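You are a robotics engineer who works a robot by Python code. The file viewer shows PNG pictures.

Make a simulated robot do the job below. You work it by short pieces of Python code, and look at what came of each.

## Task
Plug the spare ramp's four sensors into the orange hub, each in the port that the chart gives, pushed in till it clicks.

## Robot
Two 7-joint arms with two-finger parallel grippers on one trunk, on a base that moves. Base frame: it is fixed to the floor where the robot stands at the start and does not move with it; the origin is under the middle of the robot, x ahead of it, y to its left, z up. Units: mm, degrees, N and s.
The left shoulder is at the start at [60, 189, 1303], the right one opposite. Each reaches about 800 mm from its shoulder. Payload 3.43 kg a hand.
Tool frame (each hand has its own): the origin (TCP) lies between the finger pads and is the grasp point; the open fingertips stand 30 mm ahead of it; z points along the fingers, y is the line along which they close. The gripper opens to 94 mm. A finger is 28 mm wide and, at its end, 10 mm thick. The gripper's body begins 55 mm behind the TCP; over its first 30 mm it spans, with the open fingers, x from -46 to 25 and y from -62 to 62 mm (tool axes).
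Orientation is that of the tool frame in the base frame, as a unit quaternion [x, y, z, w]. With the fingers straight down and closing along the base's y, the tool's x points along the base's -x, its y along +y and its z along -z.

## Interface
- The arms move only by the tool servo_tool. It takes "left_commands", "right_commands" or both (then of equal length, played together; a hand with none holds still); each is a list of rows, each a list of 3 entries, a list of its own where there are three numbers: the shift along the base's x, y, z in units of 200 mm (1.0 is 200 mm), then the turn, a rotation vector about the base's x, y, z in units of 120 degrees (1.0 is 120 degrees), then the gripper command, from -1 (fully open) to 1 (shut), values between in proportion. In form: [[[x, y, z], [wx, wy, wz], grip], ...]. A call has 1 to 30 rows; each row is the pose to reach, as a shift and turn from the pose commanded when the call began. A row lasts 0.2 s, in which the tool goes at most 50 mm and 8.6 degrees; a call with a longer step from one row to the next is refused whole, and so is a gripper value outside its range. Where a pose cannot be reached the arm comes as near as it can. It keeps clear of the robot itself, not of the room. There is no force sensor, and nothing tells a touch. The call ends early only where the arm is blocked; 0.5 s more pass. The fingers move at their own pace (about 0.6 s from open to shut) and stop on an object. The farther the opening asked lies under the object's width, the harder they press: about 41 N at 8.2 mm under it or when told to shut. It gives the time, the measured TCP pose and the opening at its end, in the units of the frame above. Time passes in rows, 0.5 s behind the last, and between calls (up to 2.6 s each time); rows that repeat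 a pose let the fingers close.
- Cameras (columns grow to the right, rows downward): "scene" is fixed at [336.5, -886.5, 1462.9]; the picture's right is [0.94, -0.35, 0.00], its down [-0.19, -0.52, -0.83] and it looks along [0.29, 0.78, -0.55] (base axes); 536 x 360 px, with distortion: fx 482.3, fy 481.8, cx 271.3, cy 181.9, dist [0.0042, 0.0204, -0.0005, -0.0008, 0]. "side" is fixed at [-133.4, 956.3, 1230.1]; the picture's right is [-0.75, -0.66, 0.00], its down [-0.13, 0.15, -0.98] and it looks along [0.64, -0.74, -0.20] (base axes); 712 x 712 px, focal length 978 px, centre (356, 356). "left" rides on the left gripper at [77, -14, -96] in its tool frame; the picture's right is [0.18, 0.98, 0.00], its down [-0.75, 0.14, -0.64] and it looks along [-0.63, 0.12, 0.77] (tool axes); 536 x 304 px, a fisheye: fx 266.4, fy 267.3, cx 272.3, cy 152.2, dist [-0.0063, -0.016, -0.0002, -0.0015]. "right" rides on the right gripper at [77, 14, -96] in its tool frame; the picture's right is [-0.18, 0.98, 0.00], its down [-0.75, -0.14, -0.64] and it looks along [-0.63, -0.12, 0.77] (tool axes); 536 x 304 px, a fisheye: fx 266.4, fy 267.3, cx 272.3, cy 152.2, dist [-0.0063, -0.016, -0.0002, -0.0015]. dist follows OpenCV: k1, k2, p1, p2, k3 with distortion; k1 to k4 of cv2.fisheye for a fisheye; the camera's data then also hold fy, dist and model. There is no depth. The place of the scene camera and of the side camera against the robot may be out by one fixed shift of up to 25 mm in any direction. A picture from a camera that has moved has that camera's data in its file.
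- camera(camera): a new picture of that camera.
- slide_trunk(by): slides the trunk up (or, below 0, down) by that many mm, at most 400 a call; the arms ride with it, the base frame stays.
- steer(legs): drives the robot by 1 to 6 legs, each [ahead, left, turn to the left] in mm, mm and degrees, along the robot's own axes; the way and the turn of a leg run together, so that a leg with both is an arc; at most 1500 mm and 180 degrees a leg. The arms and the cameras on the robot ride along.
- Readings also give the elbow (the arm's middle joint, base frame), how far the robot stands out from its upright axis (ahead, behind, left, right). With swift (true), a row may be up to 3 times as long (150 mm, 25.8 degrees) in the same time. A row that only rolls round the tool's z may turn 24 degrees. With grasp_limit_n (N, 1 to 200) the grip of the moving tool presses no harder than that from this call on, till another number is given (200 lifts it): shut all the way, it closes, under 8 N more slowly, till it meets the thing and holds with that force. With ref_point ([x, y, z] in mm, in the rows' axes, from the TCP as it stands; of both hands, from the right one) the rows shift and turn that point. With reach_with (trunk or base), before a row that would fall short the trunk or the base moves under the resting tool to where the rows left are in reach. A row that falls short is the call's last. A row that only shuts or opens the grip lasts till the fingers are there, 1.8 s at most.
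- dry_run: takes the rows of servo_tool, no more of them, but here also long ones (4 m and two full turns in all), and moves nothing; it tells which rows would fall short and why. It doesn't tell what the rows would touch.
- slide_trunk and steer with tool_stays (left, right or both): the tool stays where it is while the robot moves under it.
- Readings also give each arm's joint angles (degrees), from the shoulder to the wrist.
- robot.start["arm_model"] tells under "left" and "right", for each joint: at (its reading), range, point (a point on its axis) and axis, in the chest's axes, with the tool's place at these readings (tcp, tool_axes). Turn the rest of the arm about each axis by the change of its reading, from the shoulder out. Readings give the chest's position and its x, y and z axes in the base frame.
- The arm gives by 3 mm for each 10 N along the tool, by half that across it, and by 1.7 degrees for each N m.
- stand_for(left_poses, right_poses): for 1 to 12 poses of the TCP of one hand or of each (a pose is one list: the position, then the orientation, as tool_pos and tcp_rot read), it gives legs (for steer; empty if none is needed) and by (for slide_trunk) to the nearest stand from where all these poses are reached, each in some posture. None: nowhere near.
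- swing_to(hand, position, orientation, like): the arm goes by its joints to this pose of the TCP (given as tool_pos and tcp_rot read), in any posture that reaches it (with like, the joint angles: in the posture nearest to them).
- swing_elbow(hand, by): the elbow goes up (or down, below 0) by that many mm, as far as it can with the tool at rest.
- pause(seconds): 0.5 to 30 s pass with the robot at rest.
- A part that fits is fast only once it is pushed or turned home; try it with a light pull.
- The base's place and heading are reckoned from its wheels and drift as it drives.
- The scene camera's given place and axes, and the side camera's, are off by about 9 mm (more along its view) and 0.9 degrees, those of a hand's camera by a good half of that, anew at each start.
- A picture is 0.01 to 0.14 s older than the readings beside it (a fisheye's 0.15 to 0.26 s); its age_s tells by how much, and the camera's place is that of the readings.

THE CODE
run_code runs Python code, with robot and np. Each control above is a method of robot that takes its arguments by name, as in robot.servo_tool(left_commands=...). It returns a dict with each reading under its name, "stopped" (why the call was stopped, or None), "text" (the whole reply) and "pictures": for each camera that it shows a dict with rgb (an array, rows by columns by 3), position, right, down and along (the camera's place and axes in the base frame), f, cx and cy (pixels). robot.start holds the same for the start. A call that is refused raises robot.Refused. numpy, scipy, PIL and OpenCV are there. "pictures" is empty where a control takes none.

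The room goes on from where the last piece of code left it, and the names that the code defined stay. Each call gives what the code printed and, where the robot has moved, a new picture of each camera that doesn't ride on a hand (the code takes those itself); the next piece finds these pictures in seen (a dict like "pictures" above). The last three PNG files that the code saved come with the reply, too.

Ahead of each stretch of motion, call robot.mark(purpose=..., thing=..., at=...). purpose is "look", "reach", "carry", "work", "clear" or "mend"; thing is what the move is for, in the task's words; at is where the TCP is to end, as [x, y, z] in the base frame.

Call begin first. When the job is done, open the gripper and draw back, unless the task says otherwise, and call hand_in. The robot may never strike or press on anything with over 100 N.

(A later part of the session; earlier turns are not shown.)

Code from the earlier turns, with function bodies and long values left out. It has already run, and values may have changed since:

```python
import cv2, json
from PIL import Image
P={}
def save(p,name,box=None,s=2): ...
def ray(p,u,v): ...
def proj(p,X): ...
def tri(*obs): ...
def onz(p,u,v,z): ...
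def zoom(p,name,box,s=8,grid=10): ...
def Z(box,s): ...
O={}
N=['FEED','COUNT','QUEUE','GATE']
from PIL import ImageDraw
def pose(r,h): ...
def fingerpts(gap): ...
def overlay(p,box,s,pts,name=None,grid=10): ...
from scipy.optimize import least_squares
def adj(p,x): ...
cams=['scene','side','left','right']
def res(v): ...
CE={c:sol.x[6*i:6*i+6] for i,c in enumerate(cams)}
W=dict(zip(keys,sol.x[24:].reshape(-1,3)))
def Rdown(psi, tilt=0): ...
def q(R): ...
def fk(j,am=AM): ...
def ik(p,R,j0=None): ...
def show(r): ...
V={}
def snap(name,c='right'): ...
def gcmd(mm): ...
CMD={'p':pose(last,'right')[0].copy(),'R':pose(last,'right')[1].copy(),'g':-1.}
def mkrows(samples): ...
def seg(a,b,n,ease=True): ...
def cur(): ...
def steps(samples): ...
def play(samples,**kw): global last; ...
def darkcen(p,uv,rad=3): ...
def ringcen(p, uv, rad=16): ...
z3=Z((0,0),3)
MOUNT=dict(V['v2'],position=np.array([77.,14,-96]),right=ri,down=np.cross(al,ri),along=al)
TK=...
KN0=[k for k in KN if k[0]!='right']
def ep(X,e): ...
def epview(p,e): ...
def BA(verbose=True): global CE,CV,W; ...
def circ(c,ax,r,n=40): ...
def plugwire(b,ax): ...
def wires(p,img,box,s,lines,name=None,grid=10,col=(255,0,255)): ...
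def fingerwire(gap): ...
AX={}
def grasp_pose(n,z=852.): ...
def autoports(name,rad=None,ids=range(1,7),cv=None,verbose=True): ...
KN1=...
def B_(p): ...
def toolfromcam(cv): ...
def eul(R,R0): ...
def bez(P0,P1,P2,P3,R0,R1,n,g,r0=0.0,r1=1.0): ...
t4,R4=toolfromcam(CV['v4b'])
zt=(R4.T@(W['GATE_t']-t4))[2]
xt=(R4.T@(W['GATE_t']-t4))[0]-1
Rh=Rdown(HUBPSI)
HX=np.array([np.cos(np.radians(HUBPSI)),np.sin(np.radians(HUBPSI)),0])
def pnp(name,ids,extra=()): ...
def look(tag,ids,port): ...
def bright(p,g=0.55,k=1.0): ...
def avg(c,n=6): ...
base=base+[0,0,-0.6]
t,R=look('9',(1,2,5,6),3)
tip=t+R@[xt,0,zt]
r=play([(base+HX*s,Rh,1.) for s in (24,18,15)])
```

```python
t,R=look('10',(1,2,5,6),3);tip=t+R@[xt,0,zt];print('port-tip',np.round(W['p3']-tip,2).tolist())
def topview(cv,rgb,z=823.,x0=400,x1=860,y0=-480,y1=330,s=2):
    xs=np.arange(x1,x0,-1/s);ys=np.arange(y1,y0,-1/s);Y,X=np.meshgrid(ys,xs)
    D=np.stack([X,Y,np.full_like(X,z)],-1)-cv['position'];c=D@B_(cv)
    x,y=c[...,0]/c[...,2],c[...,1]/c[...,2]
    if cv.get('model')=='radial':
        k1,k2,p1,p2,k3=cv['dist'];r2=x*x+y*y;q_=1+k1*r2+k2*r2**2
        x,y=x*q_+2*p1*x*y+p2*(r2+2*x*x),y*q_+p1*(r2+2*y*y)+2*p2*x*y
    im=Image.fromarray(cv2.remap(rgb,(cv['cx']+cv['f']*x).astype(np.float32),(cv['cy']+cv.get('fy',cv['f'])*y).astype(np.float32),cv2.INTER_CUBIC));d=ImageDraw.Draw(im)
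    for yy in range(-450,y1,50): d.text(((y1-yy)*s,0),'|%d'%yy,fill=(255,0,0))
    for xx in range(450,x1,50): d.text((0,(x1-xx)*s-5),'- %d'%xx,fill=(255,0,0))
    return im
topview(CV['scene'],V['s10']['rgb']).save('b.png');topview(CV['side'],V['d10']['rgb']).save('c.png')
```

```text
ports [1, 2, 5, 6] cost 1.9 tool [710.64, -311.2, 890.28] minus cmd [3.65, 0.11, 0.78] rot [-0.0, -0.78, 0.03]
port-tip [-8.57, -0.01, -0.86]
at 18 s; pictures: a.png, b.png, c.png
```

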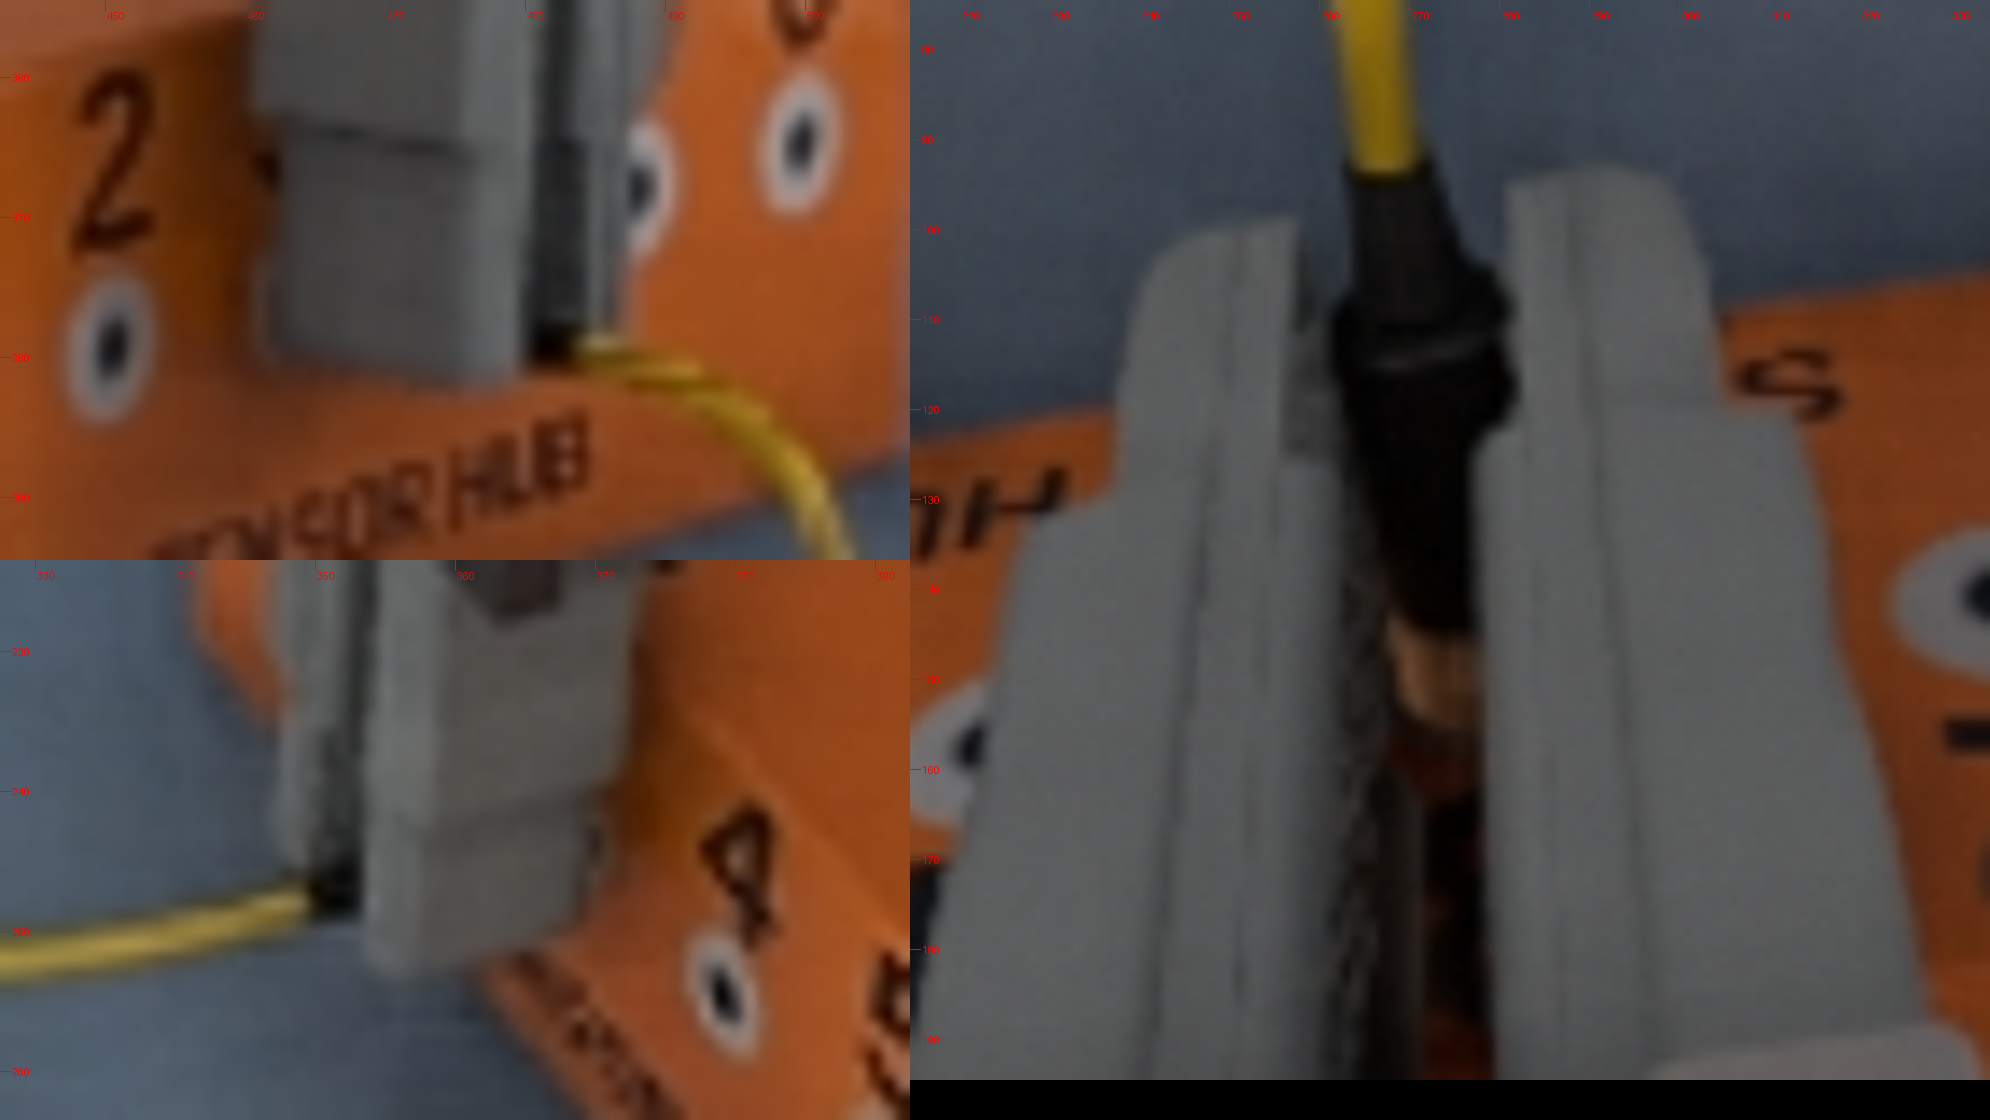

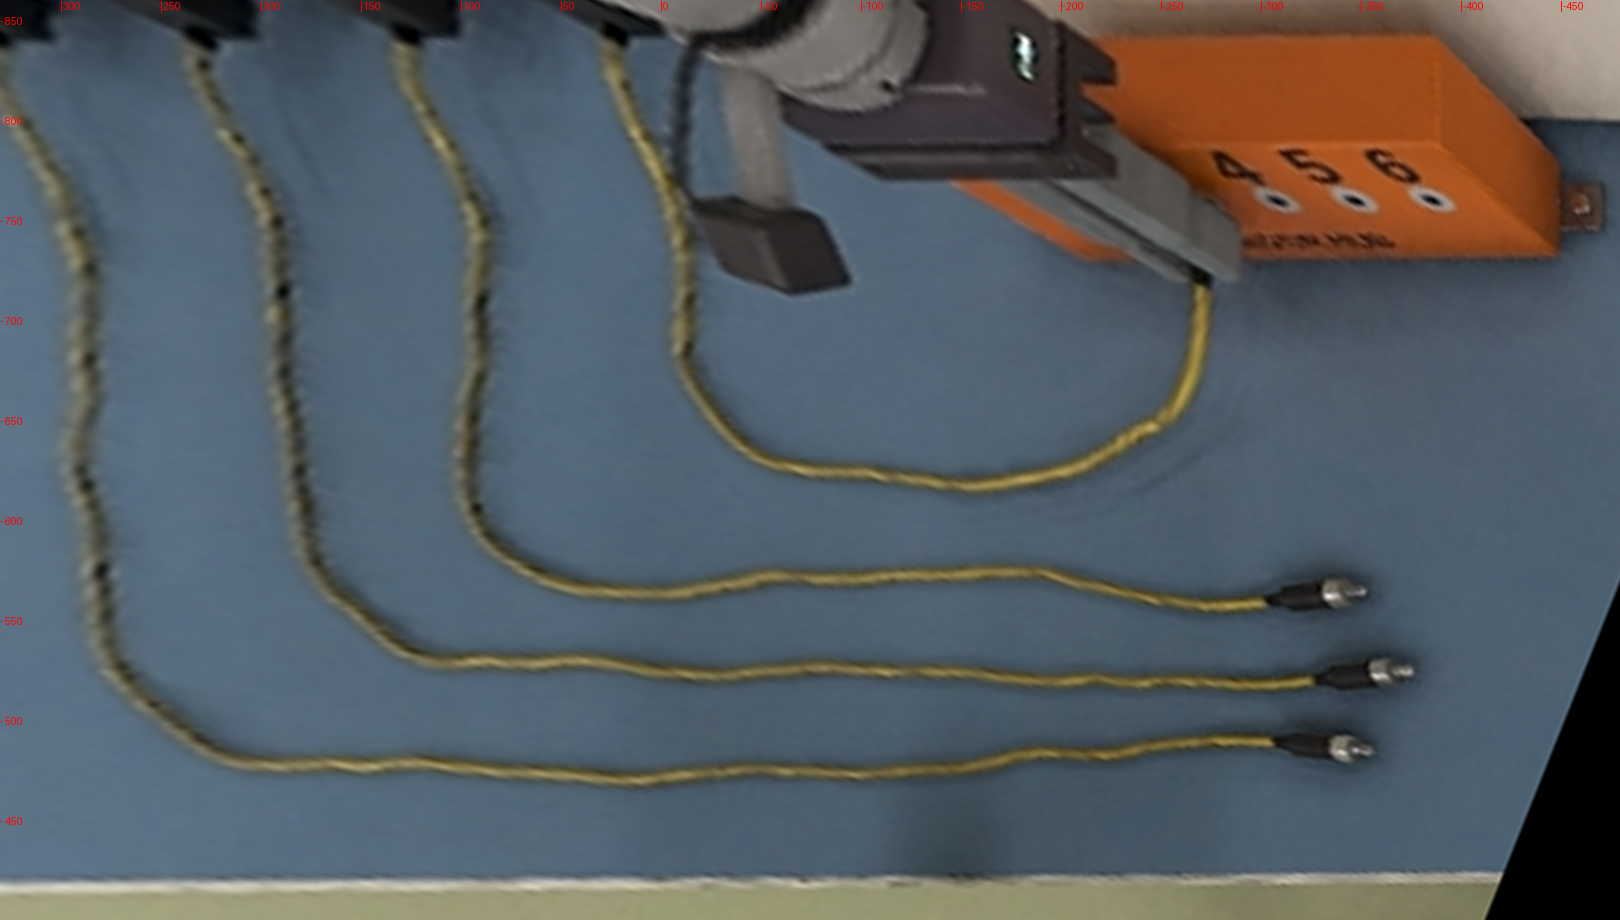

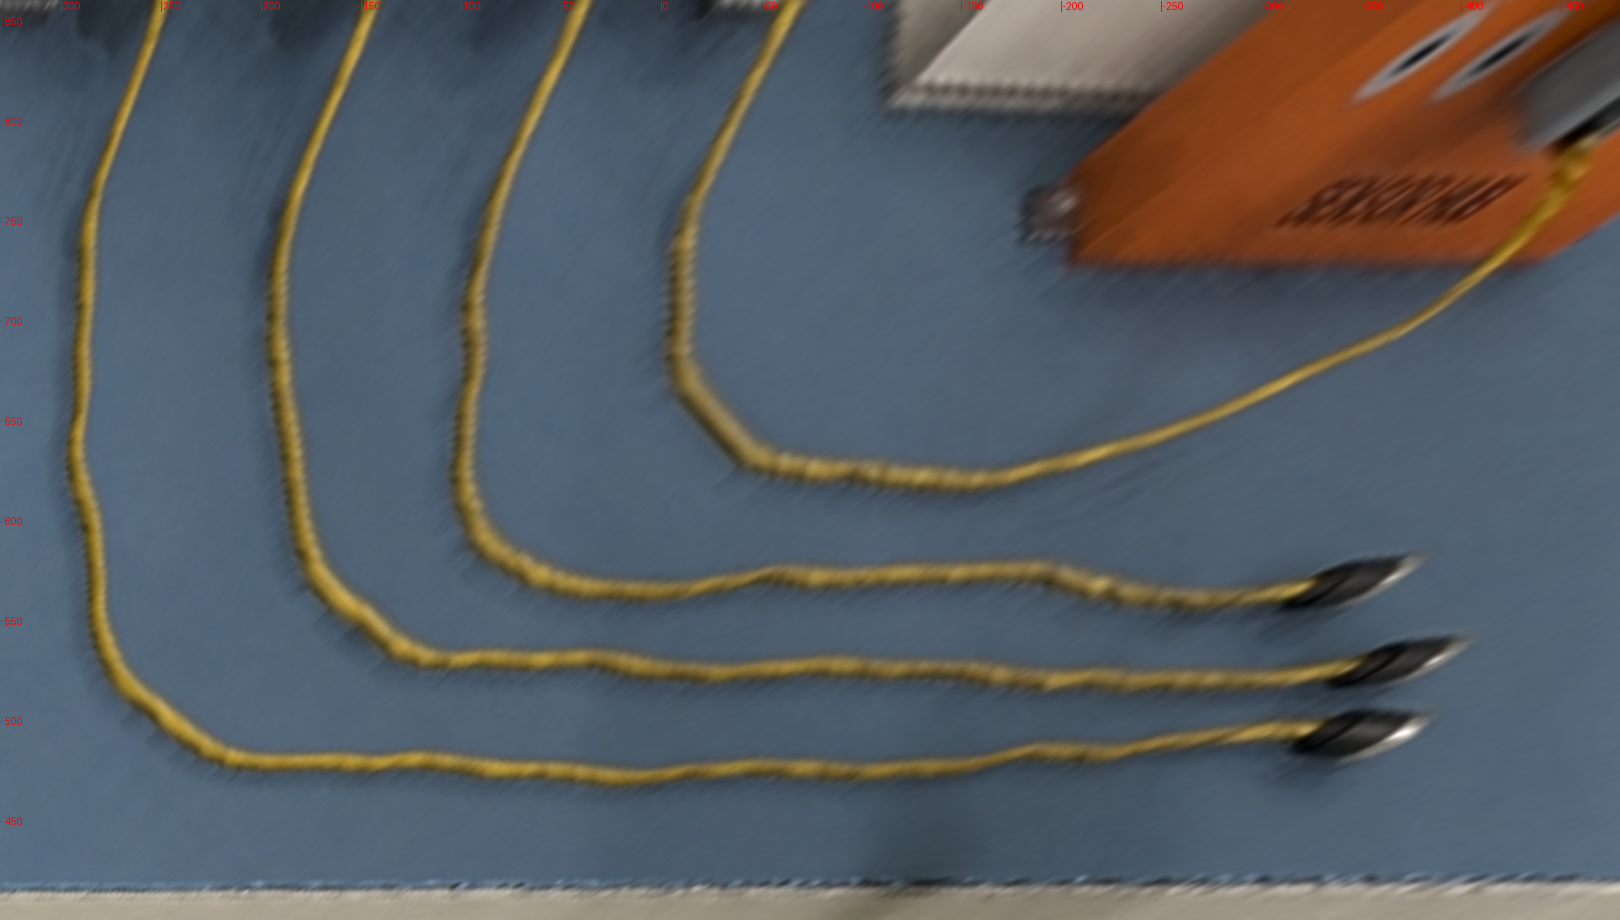

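```python
for n in N:
    a=W[n+'_t']-W[n+'_b'];AX[n]=a/np.linalg.norm(a)
print('grasp1 actual-cmd',t4-grasp_pose('GATE')[0], t4)
def psi_of(R): return np.degrees(np.arctan2(-R[1,0],-R[0,0]))
def plan_next(n,off=(1.0,0.3,0)):
    g,Rg=grasp_pose(n,851.6);g=g+off;p0=CMD['p']
    sm=bez(p0,p0+[-3,0,70],g+[0,0,125],g,CMD['R'],Rg,18,gcmd(26),r0=2/18,r1=15/18)
    return sm,g,Rg
sm,g,Rg=plan_next('QUEUE')
for p_,R_,_ in sm: print(p_,round(psi_of(R_)))
print(steps(sm),robot.dry_run(right_commands=mkrows(sm))['text'])
d=np.abs(V['s10']['rgb'].astype(float)-P['scene']['rgb']).mean(2);print('change at plugs',d[275:322,235:300].max())
```

```text
grasp1 actual-cmd [-1.8 -1.   1. ] [ 604.7 -372.5  853. ]
[ 706.1 -311.4  897. ] 0
[ 703.7 -311.6  905.3] 0
[ 699.4 -311.9  913.9] -5
[ 692.9 -312.5  922.2] -10
[ 684.2 -313.3  929.8] -17
[ 673.4 -314.3  936.1] -24
[ 660.9 -315.4  940.8] -31
[ 647.2 -316.7  943.4] -38
[ 632.8 -318.   943.7] -46
[ 618.5 -319.3  941.3] -53
[ 604.9 -320.6  936.3] -60
[ 592.6 -321.7  928.7] -67
[ 582.  -322.7  918.7] -73
[ 573.6 -323.5  906.7] -79
[ 567.5 -324.   893.2] -84
[ 563.5 -324.4  879. ] -84
[ 561.5 -324.6  864.9] -84
[ 560.9 -324.7  851.6] -84
(np.float64(14.789575933080352), np.float64(7.451698108805733)) every row is in reach
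change at plugs 68.66666666666667
at 18 s; pictures: scene, side
```

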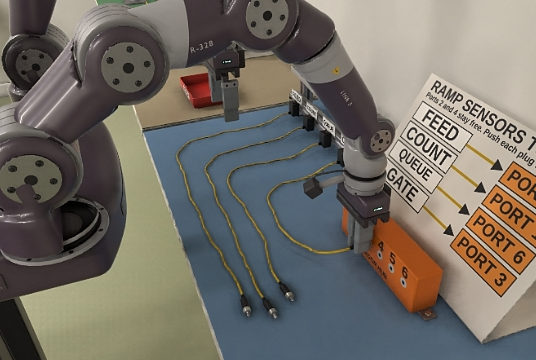

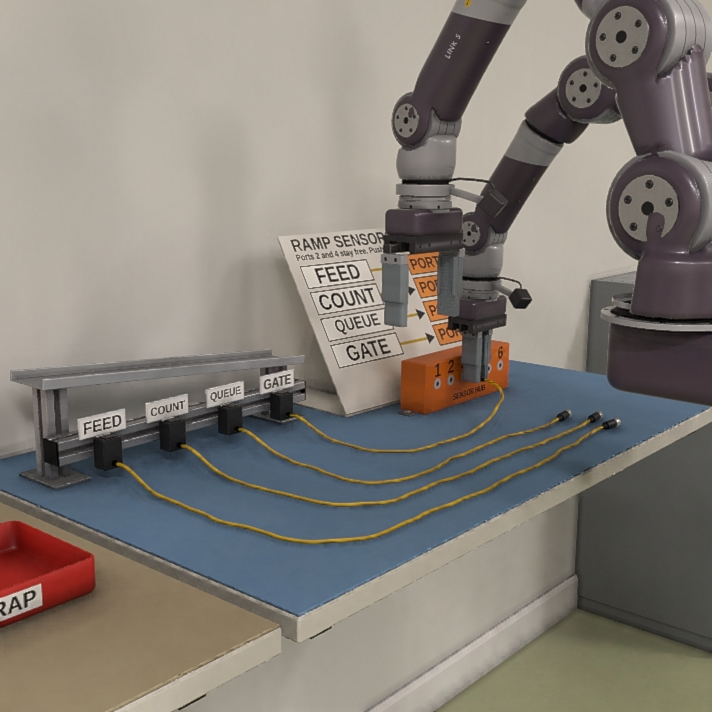

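```python
def moved(n,pic):
    u,v=proj(CV['scene'],W[n+'_b']+AX[n]*24).round().astype(int)
    A=cv2.cvtColor(P['scene']['rgb'],cv2.COLOR_RGB2GRAY).astype(np.float32);Bm=cv2.cvtColor(pic['rgb'],cv2.COLOR_RGB2GRAY).astype(np.float32)
    m=cv2.matchTemplate(Bm[v-18:v+19,u-16:u+17],A[v-13:v+14,u-11:u+12],cv2.TM_CCOEFF_NORMED);_,mx,_,loc=cv2.minMaxLoc(m)
    return round(mx,3),(loc[0]-5,loc[1]-5)
print([moved(n,V['s10']) for n in N[:3]])
assert moved('QUEUE',V['s10'])[1]==(0,0)
robot.mark(purpose='clear',thing='GATE sensor plug',at=CMD['p'].tolist())
r=play([(CMD['p'].copy(),CMD['R'],gcmd(26))])
robot.mark(purpose='reach',thing='QUEUE sensor plug',at=g.tolist())
r=play(sm)
```

```text
[(0.988, (0, 0)), (0.982, (0, 0)), (0.981, (0, 0))]
stopped None t 18.4 tcp [ 706.2 -310.4  889.7] err [-0.8  0.9  0.2] rot err [0.12, -0.23, -0.01] gap 26.5 J [-2.6, 49.9, 16.3, 80.2, 0.1, 33.2, 2.2]
stopped None t 22.3 tcp [ 560.1 -322.7  851.6] err [-0.8  2.   0. ] rot err [-0.26, 0.39, 0.11] gap 26.5 J [-1.6, 37.0, 30.3, 107.5, -2.3, 5.4, 87.7]
at 22 s; pictures: scene, side
```

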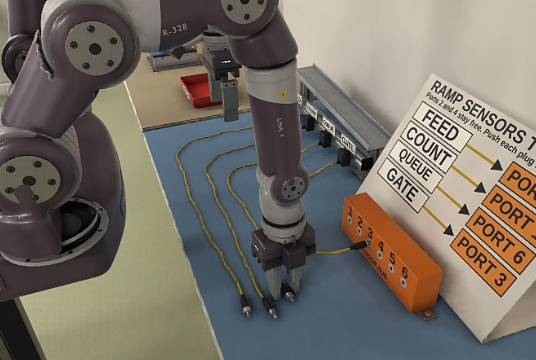

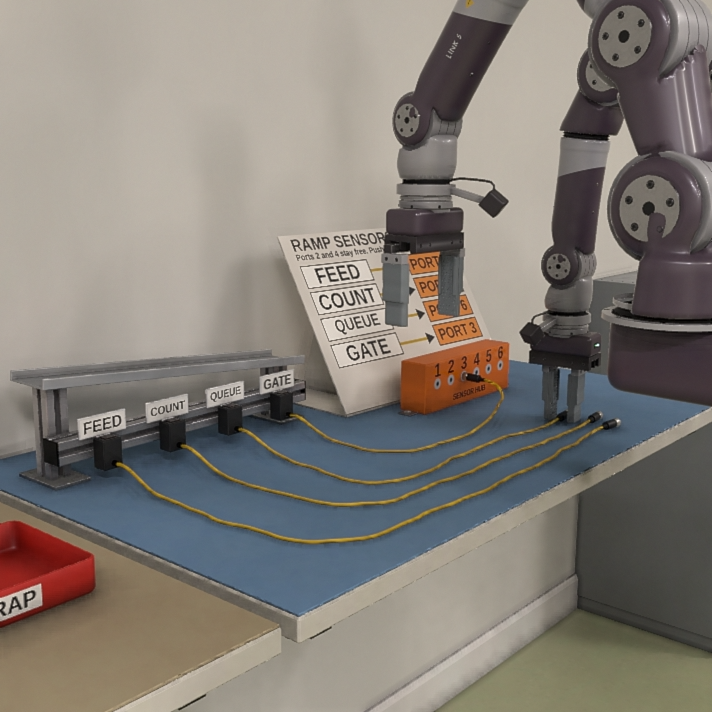

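```python
p=snap('v11');save(p,'a.png',s=3)
t,R,obs=pnp('v11',(2,4,5,6))
def intool(n,t,R):
    tp=R.T@(W[n+'_b']+48*AX[n]-t);print(n,'boot',R.T@(W[n+'_b']-t),'tip',tp);return tp
tp=intool('QUEUE',t,R)
box=(120,50,330,190)
wires(CV['v11'],bright(p,.8,1.4),box,7,sum([plugwire(W[n+'_b'],AX[n]) for n in ['QUEUE','COUNT']],[]),'b.png')
zoom(snap('d11','side'),'c.png',(420,335,530,415),10)
```

```text
ports [5, 6] cost 7.3 tool [560.61, -324.33, 854.51] minus cmd [-0.29, 0.32, 2.91] rot [-0.5, -0.1, 0.21]
QUEUE boot [17.7 -0.7 26.8] tip [-30.3  -0.9  26.1]
at 22 s; pictures: a.png, b.png, c.png
```

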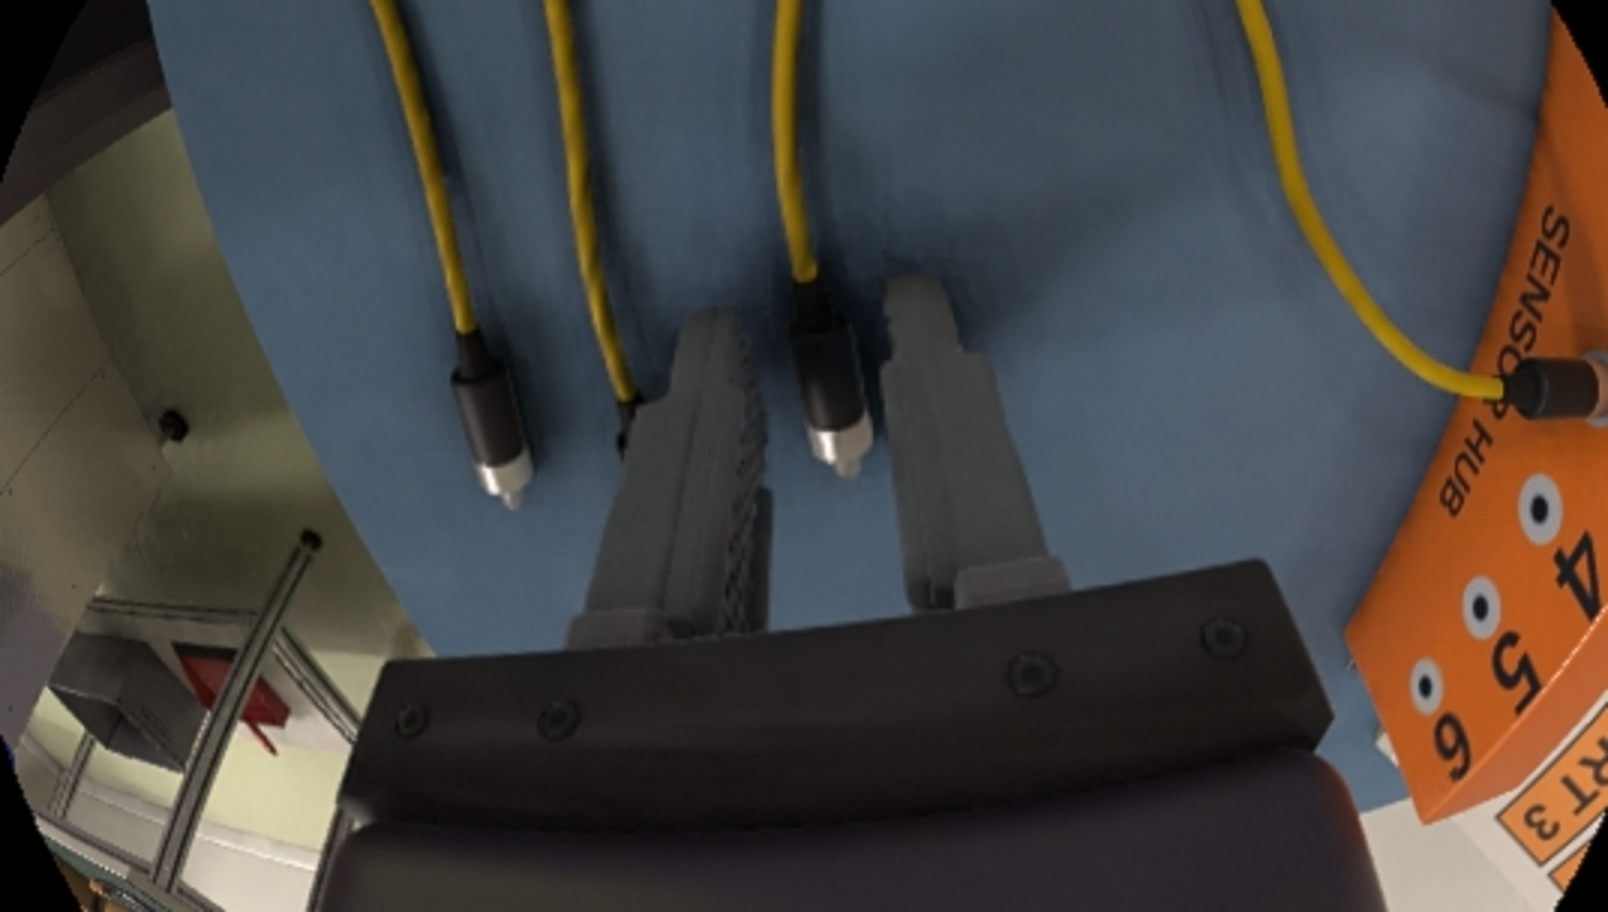

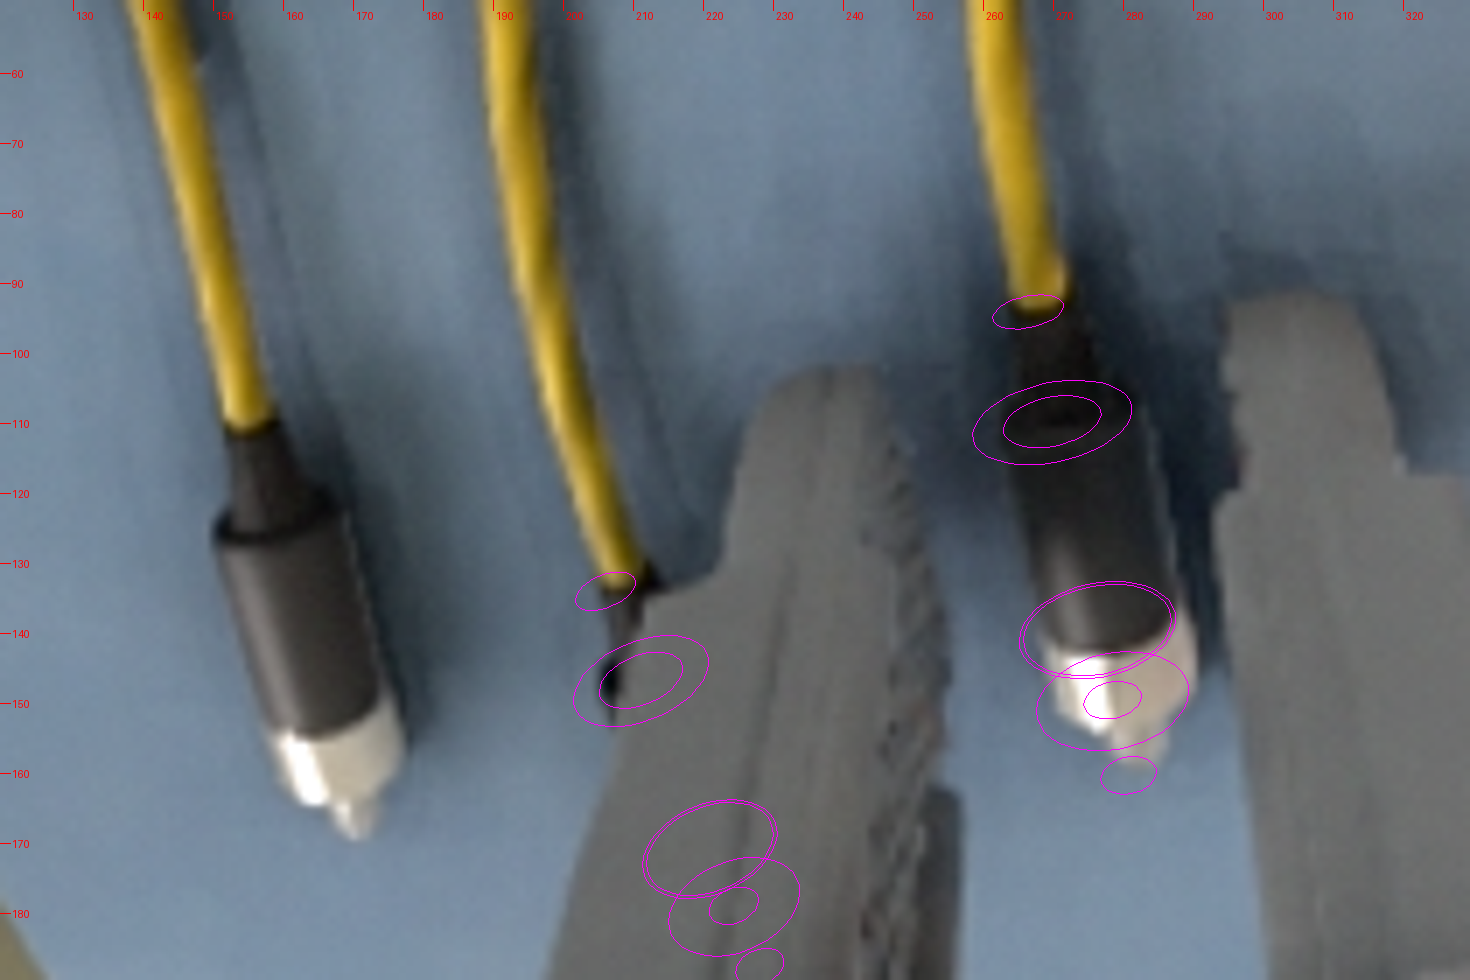

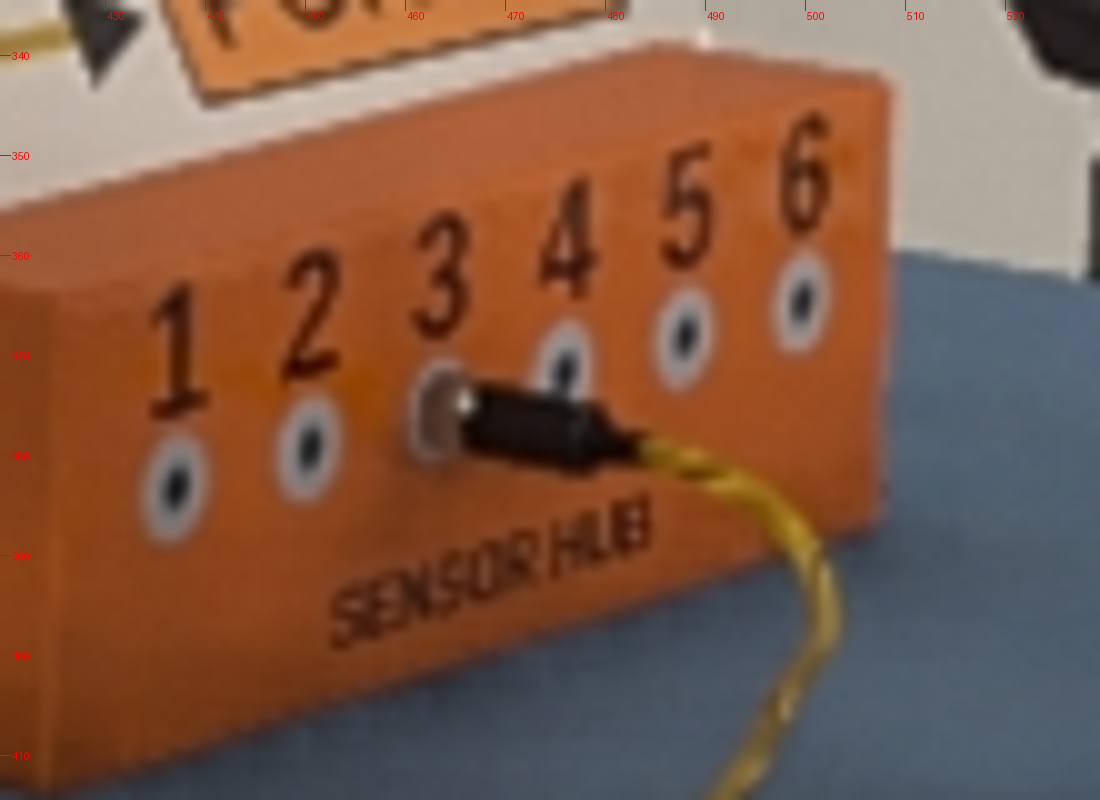

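```python
zk=Z((120,50),7)
for k,a in {'QUEUE_b':(1040,303),'QUEUE_c':(1122,660),'QUEUE_t':(1140,743),'FEED_b':(252,426),'FEED_c':(338,742),'FEED_t':(355,822),'COUNT_b':(622,583)}.items(): O[k]['v11']=zk(*a)
for i,X,uv in obs: O['p%d'%i]['v11']=tuple(uv)
O['p4']['v11']=tuple(darkcen(V['v11'],z3(1540,510),4))
O['hubBR']['v11']=z3(1345,632);O['hubTR']['v11']=z3(1425,824)
BA(False)
for n in N:
    a=W[n+'_t']-W[n+'_b'];AX[n]=a/np.linalg.norm(a)
t,R=toolfromcam(CV['v4b']);tpG=intool('GATE',t,R);print(t)
t,R=toolfromcam(CV['v11']);tpQ=intool('QUEUE',t,R);print(t,t-CMD['p'],eul(R,CMD['R']))
t,R,_=pnp('v10',(1,2,5,6));print('seated GATE port in tool',R.T@(W['p3']-t))
print([W['p%d'%i].round(1).tolist() for i in range(1,7)])
r=play([(CMD['p'].copy(),CMD['R'],1.)])
```

```text
cost 55.8 461 epoch [ 4.2 -0.5 -0.1] {'scene': [4.82, 12.86, 19.25, 0.14, -0.54, 1.36], 'side': [0.18, 11.25, 5.46, -0.3, 0.22, -0.29], 'left': [3.88, 2.46, 1.71, -0.7, -0.01, -0.01], 'right': [-0.55, -0.26, -9.38, 0.09, 0.13, 0.02]} sd right [0.58, 0.54, 0.93, 0.16, 0.14, 0.14]
GATE boot [19.   2.3 25.5] tip [-29.    1.9  24.7]
[ 604.6 -372.4  852.5]
QUEUE boot [17.4  0.3 28.5] tip [-30.6   0.2  28.1]
[ 559.6 -323.9  856. ] [-1.3  0.8  4.4] [-0.31, 0.28, 0.27]
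ports [1, 2, 5, 6] cost 2.3 tool [710.77, -311.04, 890.07] minus cmd [149.86, 13.61, 38.47] rot [-0.56, -0.64, 84.34]
seated GATE port in tool [-20.6   0.1  25.5]
[[731.3, -238.7, 864.8], [731.5, -274.8, 864.8], [731.7, -310.8, 864.8], [731.9, -346.8, 864.8], [732.1, -382.9, 864.9], [732.3, -419.0, 864.9]]
stopped None t 23.0 tcp [ 560.6 -323.9  852.8] err [-0.3  0.8  1.2] rot err [-0.26, 0.39, 0.11] gap 11.4 J [-1.5, 36.9, 30.2, 107.5, -2.1, 5.6, 87.3]
at 23 s; pictures: scene, side
```

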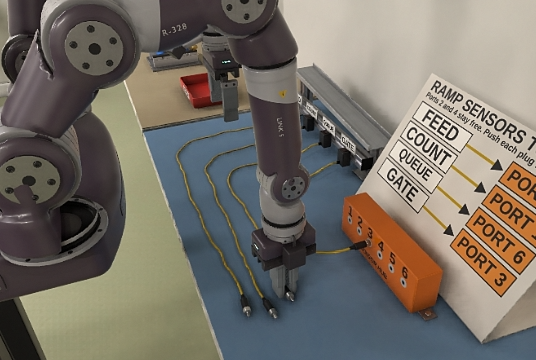

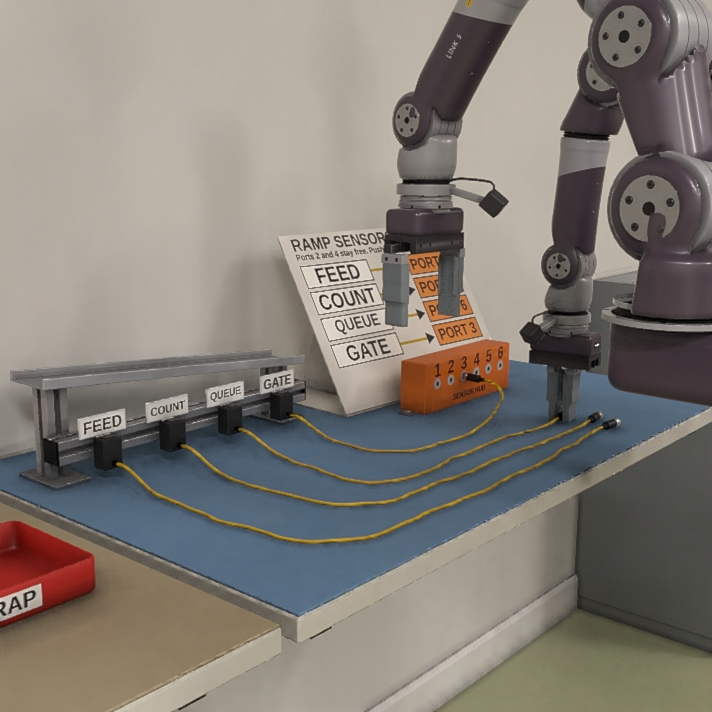

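```python
p=snap('v12');print(p['age_s'])
im=Image.new('RGB',(1700,1000));im.paste(zoom(bright(p,.8,1.4),None,(120,50,330,190),7),(0,0));im.save('a.png')
o=autoports('v12',ids=(4,5,6))
zoom(p,'b.png',(430,100,536,290),7)
```

```text
0.243
4 [516.4 172. ] [(515.93, 173.27, 14.5, 22.8), (515.56, 173.47, 6.1, 9.6)]
5 [496.1 204.9] [(495.77, 206.06, 12.5, 20.5), (495.36, 206.18, 5.2, 8.5)]
6 [477.3 231. ] [(476.99, 232.17, 10.5, 18.2), (476.56, 232.21, 4.4, 7.4)]
at 23 s; pictures: a.png, b.png
```

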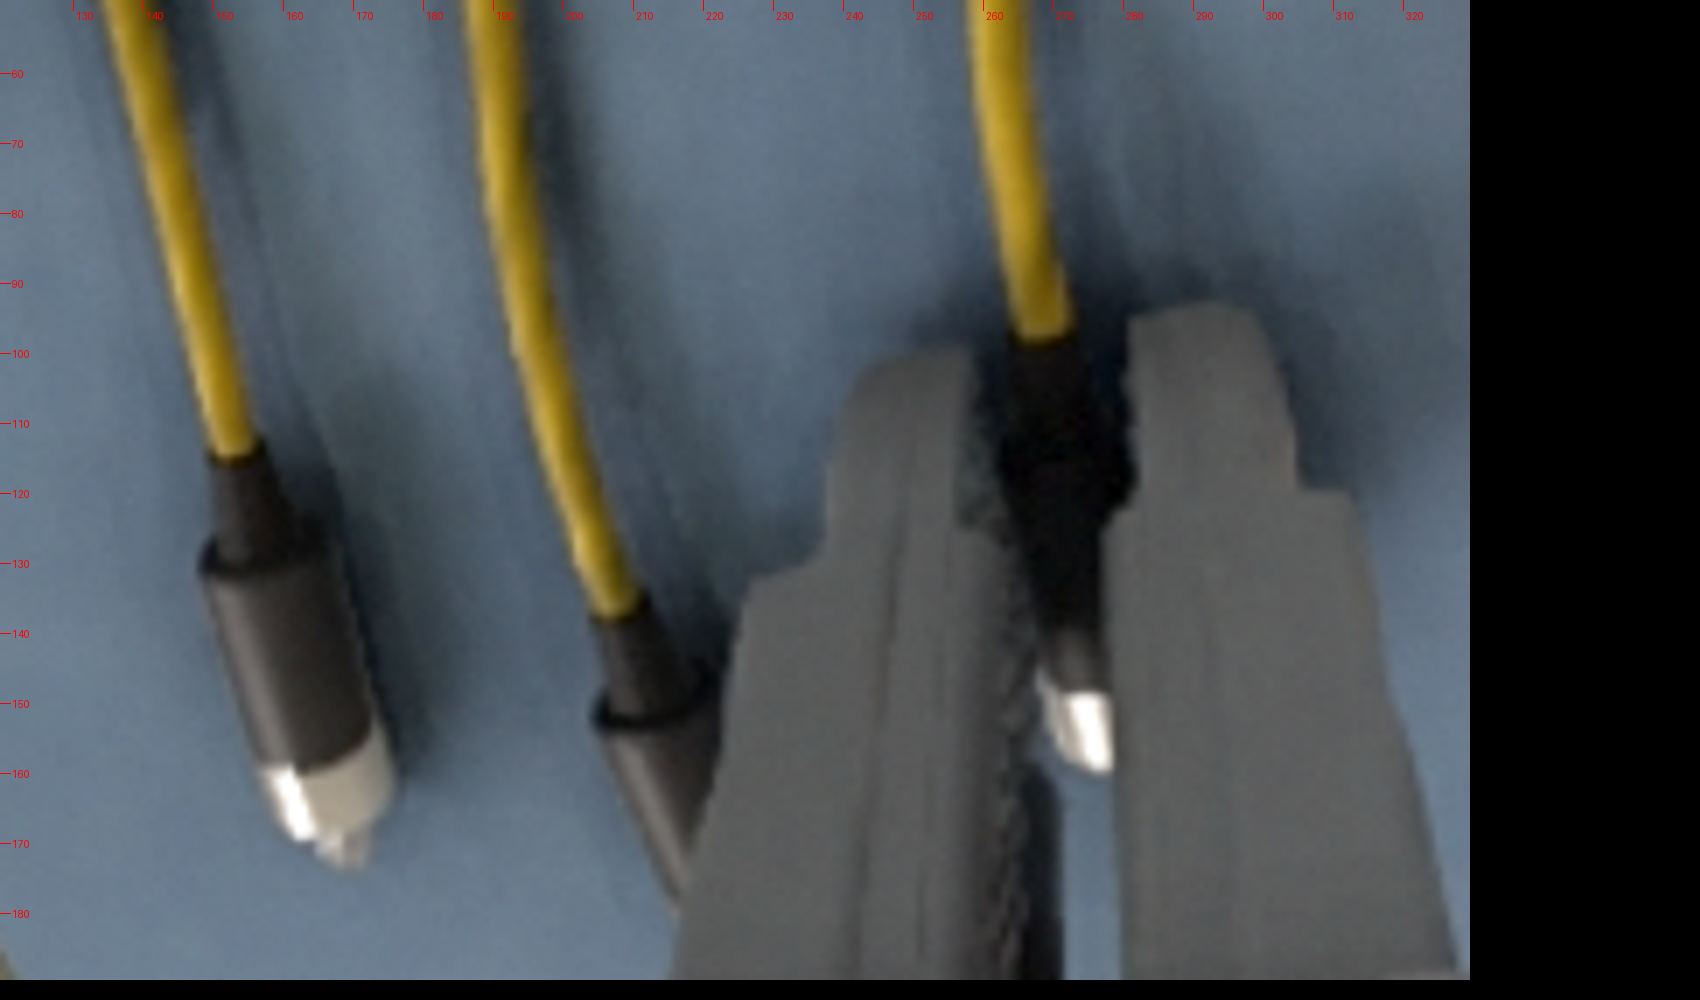

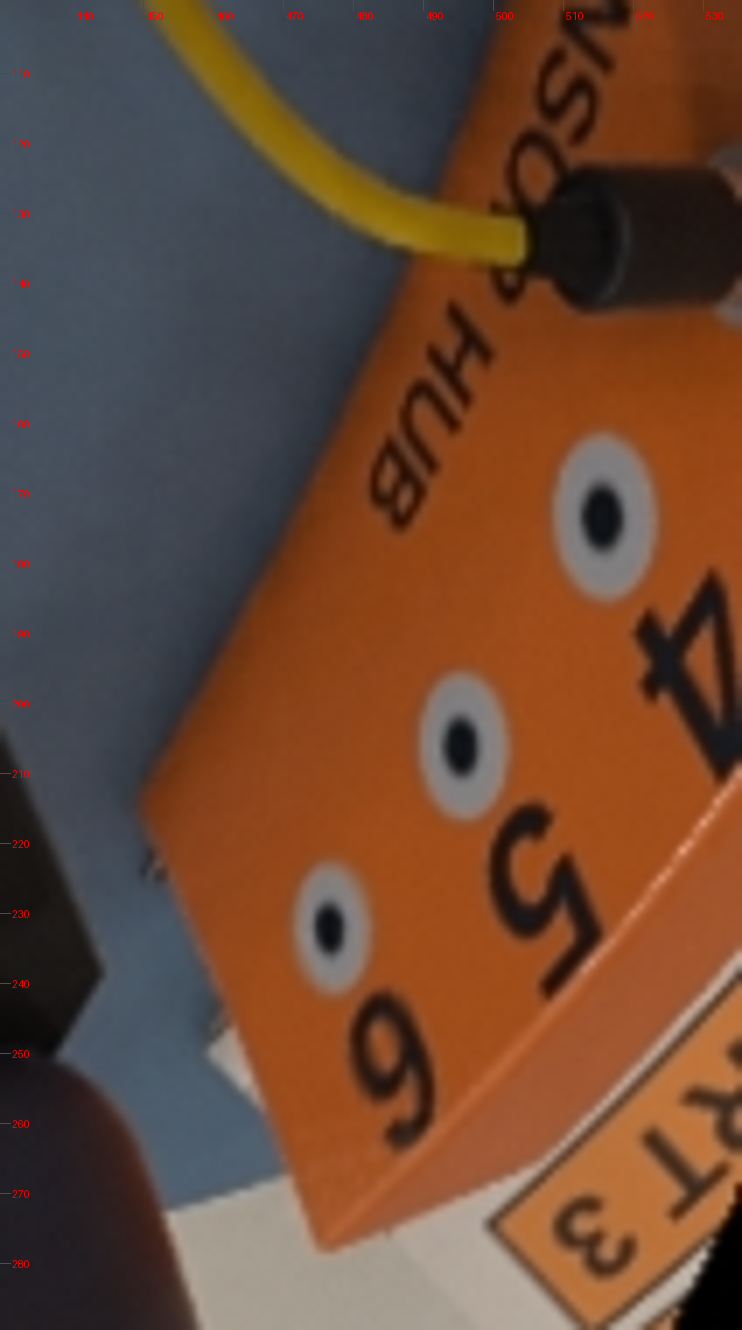

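```python
for i,(uv,e) in o.items(): O['p%d'%i]['v12']=e[1][:2]
for k,a in {'FEED_b':(237,455),'FEED_c':(326,775),'FEED_t':(346,852),'COUNT_b':(618,610)}.items(): O[k]['v12']=zk(*a)
zm=Z((430,100),7);O['hubBR']['v12']=zm(139,808);O['hubTR']['v12']=zm(323,1253)
for nm in ('v9','v10'):
    for i,(uv,e) in autoports(nm,ids=(1,2,5,6),verbose=False).items(): O['p%d'%i][nm]=e[1][:2]
for nm in ('v2','v5','v11'): V[nm]['sig']=4.
V['v1']['sig']=2.;V['l1']['sig']=2.;V['v10']['sig']=1.5
import inspect,re
def BA(verbose=True):
    global W,CE,CV
    keys=list(O);views=sorted({v for o in O.values() for v in o if V[v]['cam'] in('left','right')})
    X0=np.array([W[k] if k in W else tri(*[(V[c],*uv) for c,uv in O[k].items()])[0] for k in keys]);nv=len(views)
    def mk(v):
        ce={c:v[6*i:6*i+6] for i,c in enumerate(cams)};e=v[24:27];C={c:adj(V[c],ce[c]) for c in cams[:2]}
        for i,n in enumerate(views):
            p=V[n]
            if p.get('epoch')==0:p=epview(p,e)
            C[n]=adj(p,ce[p['cam']]+v[27+6*i:33+6*i])
        return ce,e,C,v[27+6*nv:].reshape(-1,3)
    def res(v):
        ce,e,C,X=mk(v);r=[];Wd=dict(zip(keys,X))
        for k,x in Wd.items():
            for c,uv in O[k].items(): r+=list((proj(C[c],x)-uv)/(0.25 if k[0]=='p' else 0.7))
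        for c,x,uv,s in KN0: r+=list((proj(C[c],ep(x,e))-uv)/s)
        for c,x,uv,s in KN1: r+=list((proj(C[c],x)-uv)/s)
        m=adj(MOUNT,ce['right'])
        for x,uv,s in TK: r+=list((proj(m,x)-uv)/s)
        for i,c in enumerate(cams): r+=list(ce[c][:3]/(14 if i<2 else 3))+list(ce[c][3:]/(.6 if i<2 else .35))
        r+=list(e/[3,3,.3])
        for i,n in enumerate(views):
            k=V[n].get('sig',1.);r+=list(v[27+6*i:30+6*i]/(0.6*k))+list(v[30+6*i:33+6*i]/(0.15*k**.5))
        for i in range(1,6): r.append((Wd['p%d'%i][2]-Wd['p%d'%(i+1)][2])/.1)
        for i in range(2,6): r+=list((Wd['p%d'%(i-1)]+Wd['p%d'%(i+1)]-2*Wd['p%d'%i])/.1)
        r.append((Wd['hubBR'][2]-Wd['hubBL'][2])/.5)
        return np.array(r)
    v0=np.r_[np.concatenate([CE[c] for c in cams]),np.zeros(3+6*nv),X0.ravel()]
    s=least_squares(res,v0,loss='soft_l1',max_nfev=25)
    CE,e,C,X=mk(s.x);CV.update(C);W=dict(zip(keys,X))
    print('cost',round(s.cost,1),len(s.fun),'right',np.round(CE['right'],2).tolist())
    if verbose:
        for i,n in enumerate(views): print(n,np.round(B_(V[n])@s.x[27+6*i:30+6*i],2).tolist())
BA()
for n in N:
    a=W[n+'_t']-W[n+'_b'];AX[n]=a/np.linalg.norm(a)
t,R=toolfromcam(CV['v4b']);tpG=intool('GATE',t,R);print(t)
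t,R=toolfromcam(CV['v12']);tpQ=intool('QUEUE',t,R);print(t,t-CMD['p'],eul(R,CMD['R']))
t,R=toolfromcam(CV['v10']);seatG=R.T@(W['p3']-t);print('seated GATE port in tool',seatG,t)
print([W['p%d'%i].round(1).tolist() for i in range(1,7)]);print([W[n+'_c'].round(1).tolist() for n in N])
```

```text
cost 53.0 513 right [-1.05, -0.02, -8.14, 0.22, 0.26, -0.04]
l1 [-0.02, -0.03, 0.17]
left [0.07, 0.11, -0.04]
right [0.27, 0.03, 0.02]
v1 [0.2, -1.12, 0.68]
v10 [0.09, 0.0, 0.78]
v11 [0.43, -0.74, 4.49]
v12 [0.18, 0.46, 0.24]
v2 [-0.29, 0.31, -0.21]
v4b [-0.47, -0.01, 0.3]
v5 [-2.07, -0.28, 1.2]
v9 [0.45, -0.11, -0.98]
GATE boot [18.5  2.  26.1] tip [-29.5   1.7  25.5]
[ 604.4 -372.6  853.2]
QUEUE boot [16.7  0.4 25. ] tip [-31.3   0.3  24.5]
[ 559.  -324.3  852.5] [-1.9  0.3  0.9] [-0.17, 0.28, 0.36]
seated GATE port in tool [-21.2  -0.2  26.5] [ 709.4 -311.3  890.9]
[[730.4, -239.3, 864.7], [730.7, -275.3, 864.7], [731.0, -311.4, 864.7], [731.2, -347.4, 864.7], [731.5, -383.5, 864.7], [731.8, -419.6, 864.7]]
[[484.5, -348.2, 827.9], [522.4, -367.2, 828.1], [561.8, -343.4, 828.2], [607.8, -389.8, 827.7]]
at 23 s; pictures: none, as the robot has not moved
```

```python
HUBPSI=0.42;Rh=Rdown(HUBPSI);HX=np.array([np.cos(np.radians(HUBPSI)),np.sin(np.radians(HUBPSI)),0])
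def seat_in_tool(tp): return np.array([tp[0]+(seatG[0]-tpG[0]),seatG[1],tp[2]+(seatG[2]-tpG[2])])
def plan_carry(port,tp,n=16,lift=75,back=55,up=12):
    st=seat_in_tool(tp);home=W['p%d'%port]-Rh@st+[0.8,-0.1,-0.6]   # commanded pose with the plug home, no load
    so=home-HX*14.5;p0=CMD['p']
    sm=bez(p0,p0+[0,0,lift],so-HX*back+[0,0,up],so-HX*1.5,CMD['R'],Rh,n,1.,r0=1.5/n,r1=(n-1.)/n)+[(so,Rh,1.)]
    return sm,home,st
sm,home,st=plan_carry(6,tpQ);print(home,st,steps(sm))
dr=robot.dry_run(right_commands=mkrows(sm))['text'];print(dr);assert 'every row' in dr
robot.mark(purpose='carry',thing='QUEUE sensor plug to port 6',at=sm[-1][0].tolist())
r=play(sm)
def look(tag,ids,port,extra=()):
    p=snap('v'+tag);ps=snap('s'+tag,'scene');pd=snap('d'+tag,'side')
    t,R,obs=pnp('v'+tag,ids,extra)
    u,v=proj(CV['side'],W['p%d'%port]).astype(int);a=zoom(pd,None,(u-20,v-20,u+45,v+20),12)
    u,v=proj(CV['scene'],W['p%d'%port]).astype(int);b=zoom(ps,None,(u-40,v-18,u+25,v+22),12)
    c=zoom(bright(p,.85,1.5),None,(215,75,335,195),8)
    im=Image.new('RGB',(780+960,960));im.paste(a,(0,0));im.paste(b,(0,480));im.paste(c,(780,0));im.save('a.png');save(p,'b.png',s=2.5)
    print('port in tool',np.round(R.T@(W['p%d'%port]-t),2).tolist(),'wanted when home',st.round(2).tolist(),' world shift to home',np.round(W['p%d'%port]-(t+R@st),2).tolist())
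    return t,R
t,R=look('13',(4,5),6)
```

```text
[ 709.6 -419.7  889.6] [-23.   -0.2  25.5] (np.float64(16.241771982722753), np.float64(7.178213067452382))
every row is in reach
stopped None t 26.8 tcp [ 693.3 -418.5  890.4] err [-1.8  1.3  0.8] rot err [0.0, -0.34, -0.19] gap 11.4 J [11.1, 49.8, 15.4, 82.0, 0.2, 32.4, -11.6]
ports [4, 5] cost 1.0 tool [694.79, -420.25, 889.44] minus cmd [-0.31, -0.46, -0.18] rot [0.08, -0.15, 0.04]
port in tool [-36.97, 0.35, 24.83] wanted when home [-23.02, -0.16, 25.51]  world shift to home [13.94, 0.62, 0.72]
at 27 s; pictures: scene, side, a.png, b.png
```

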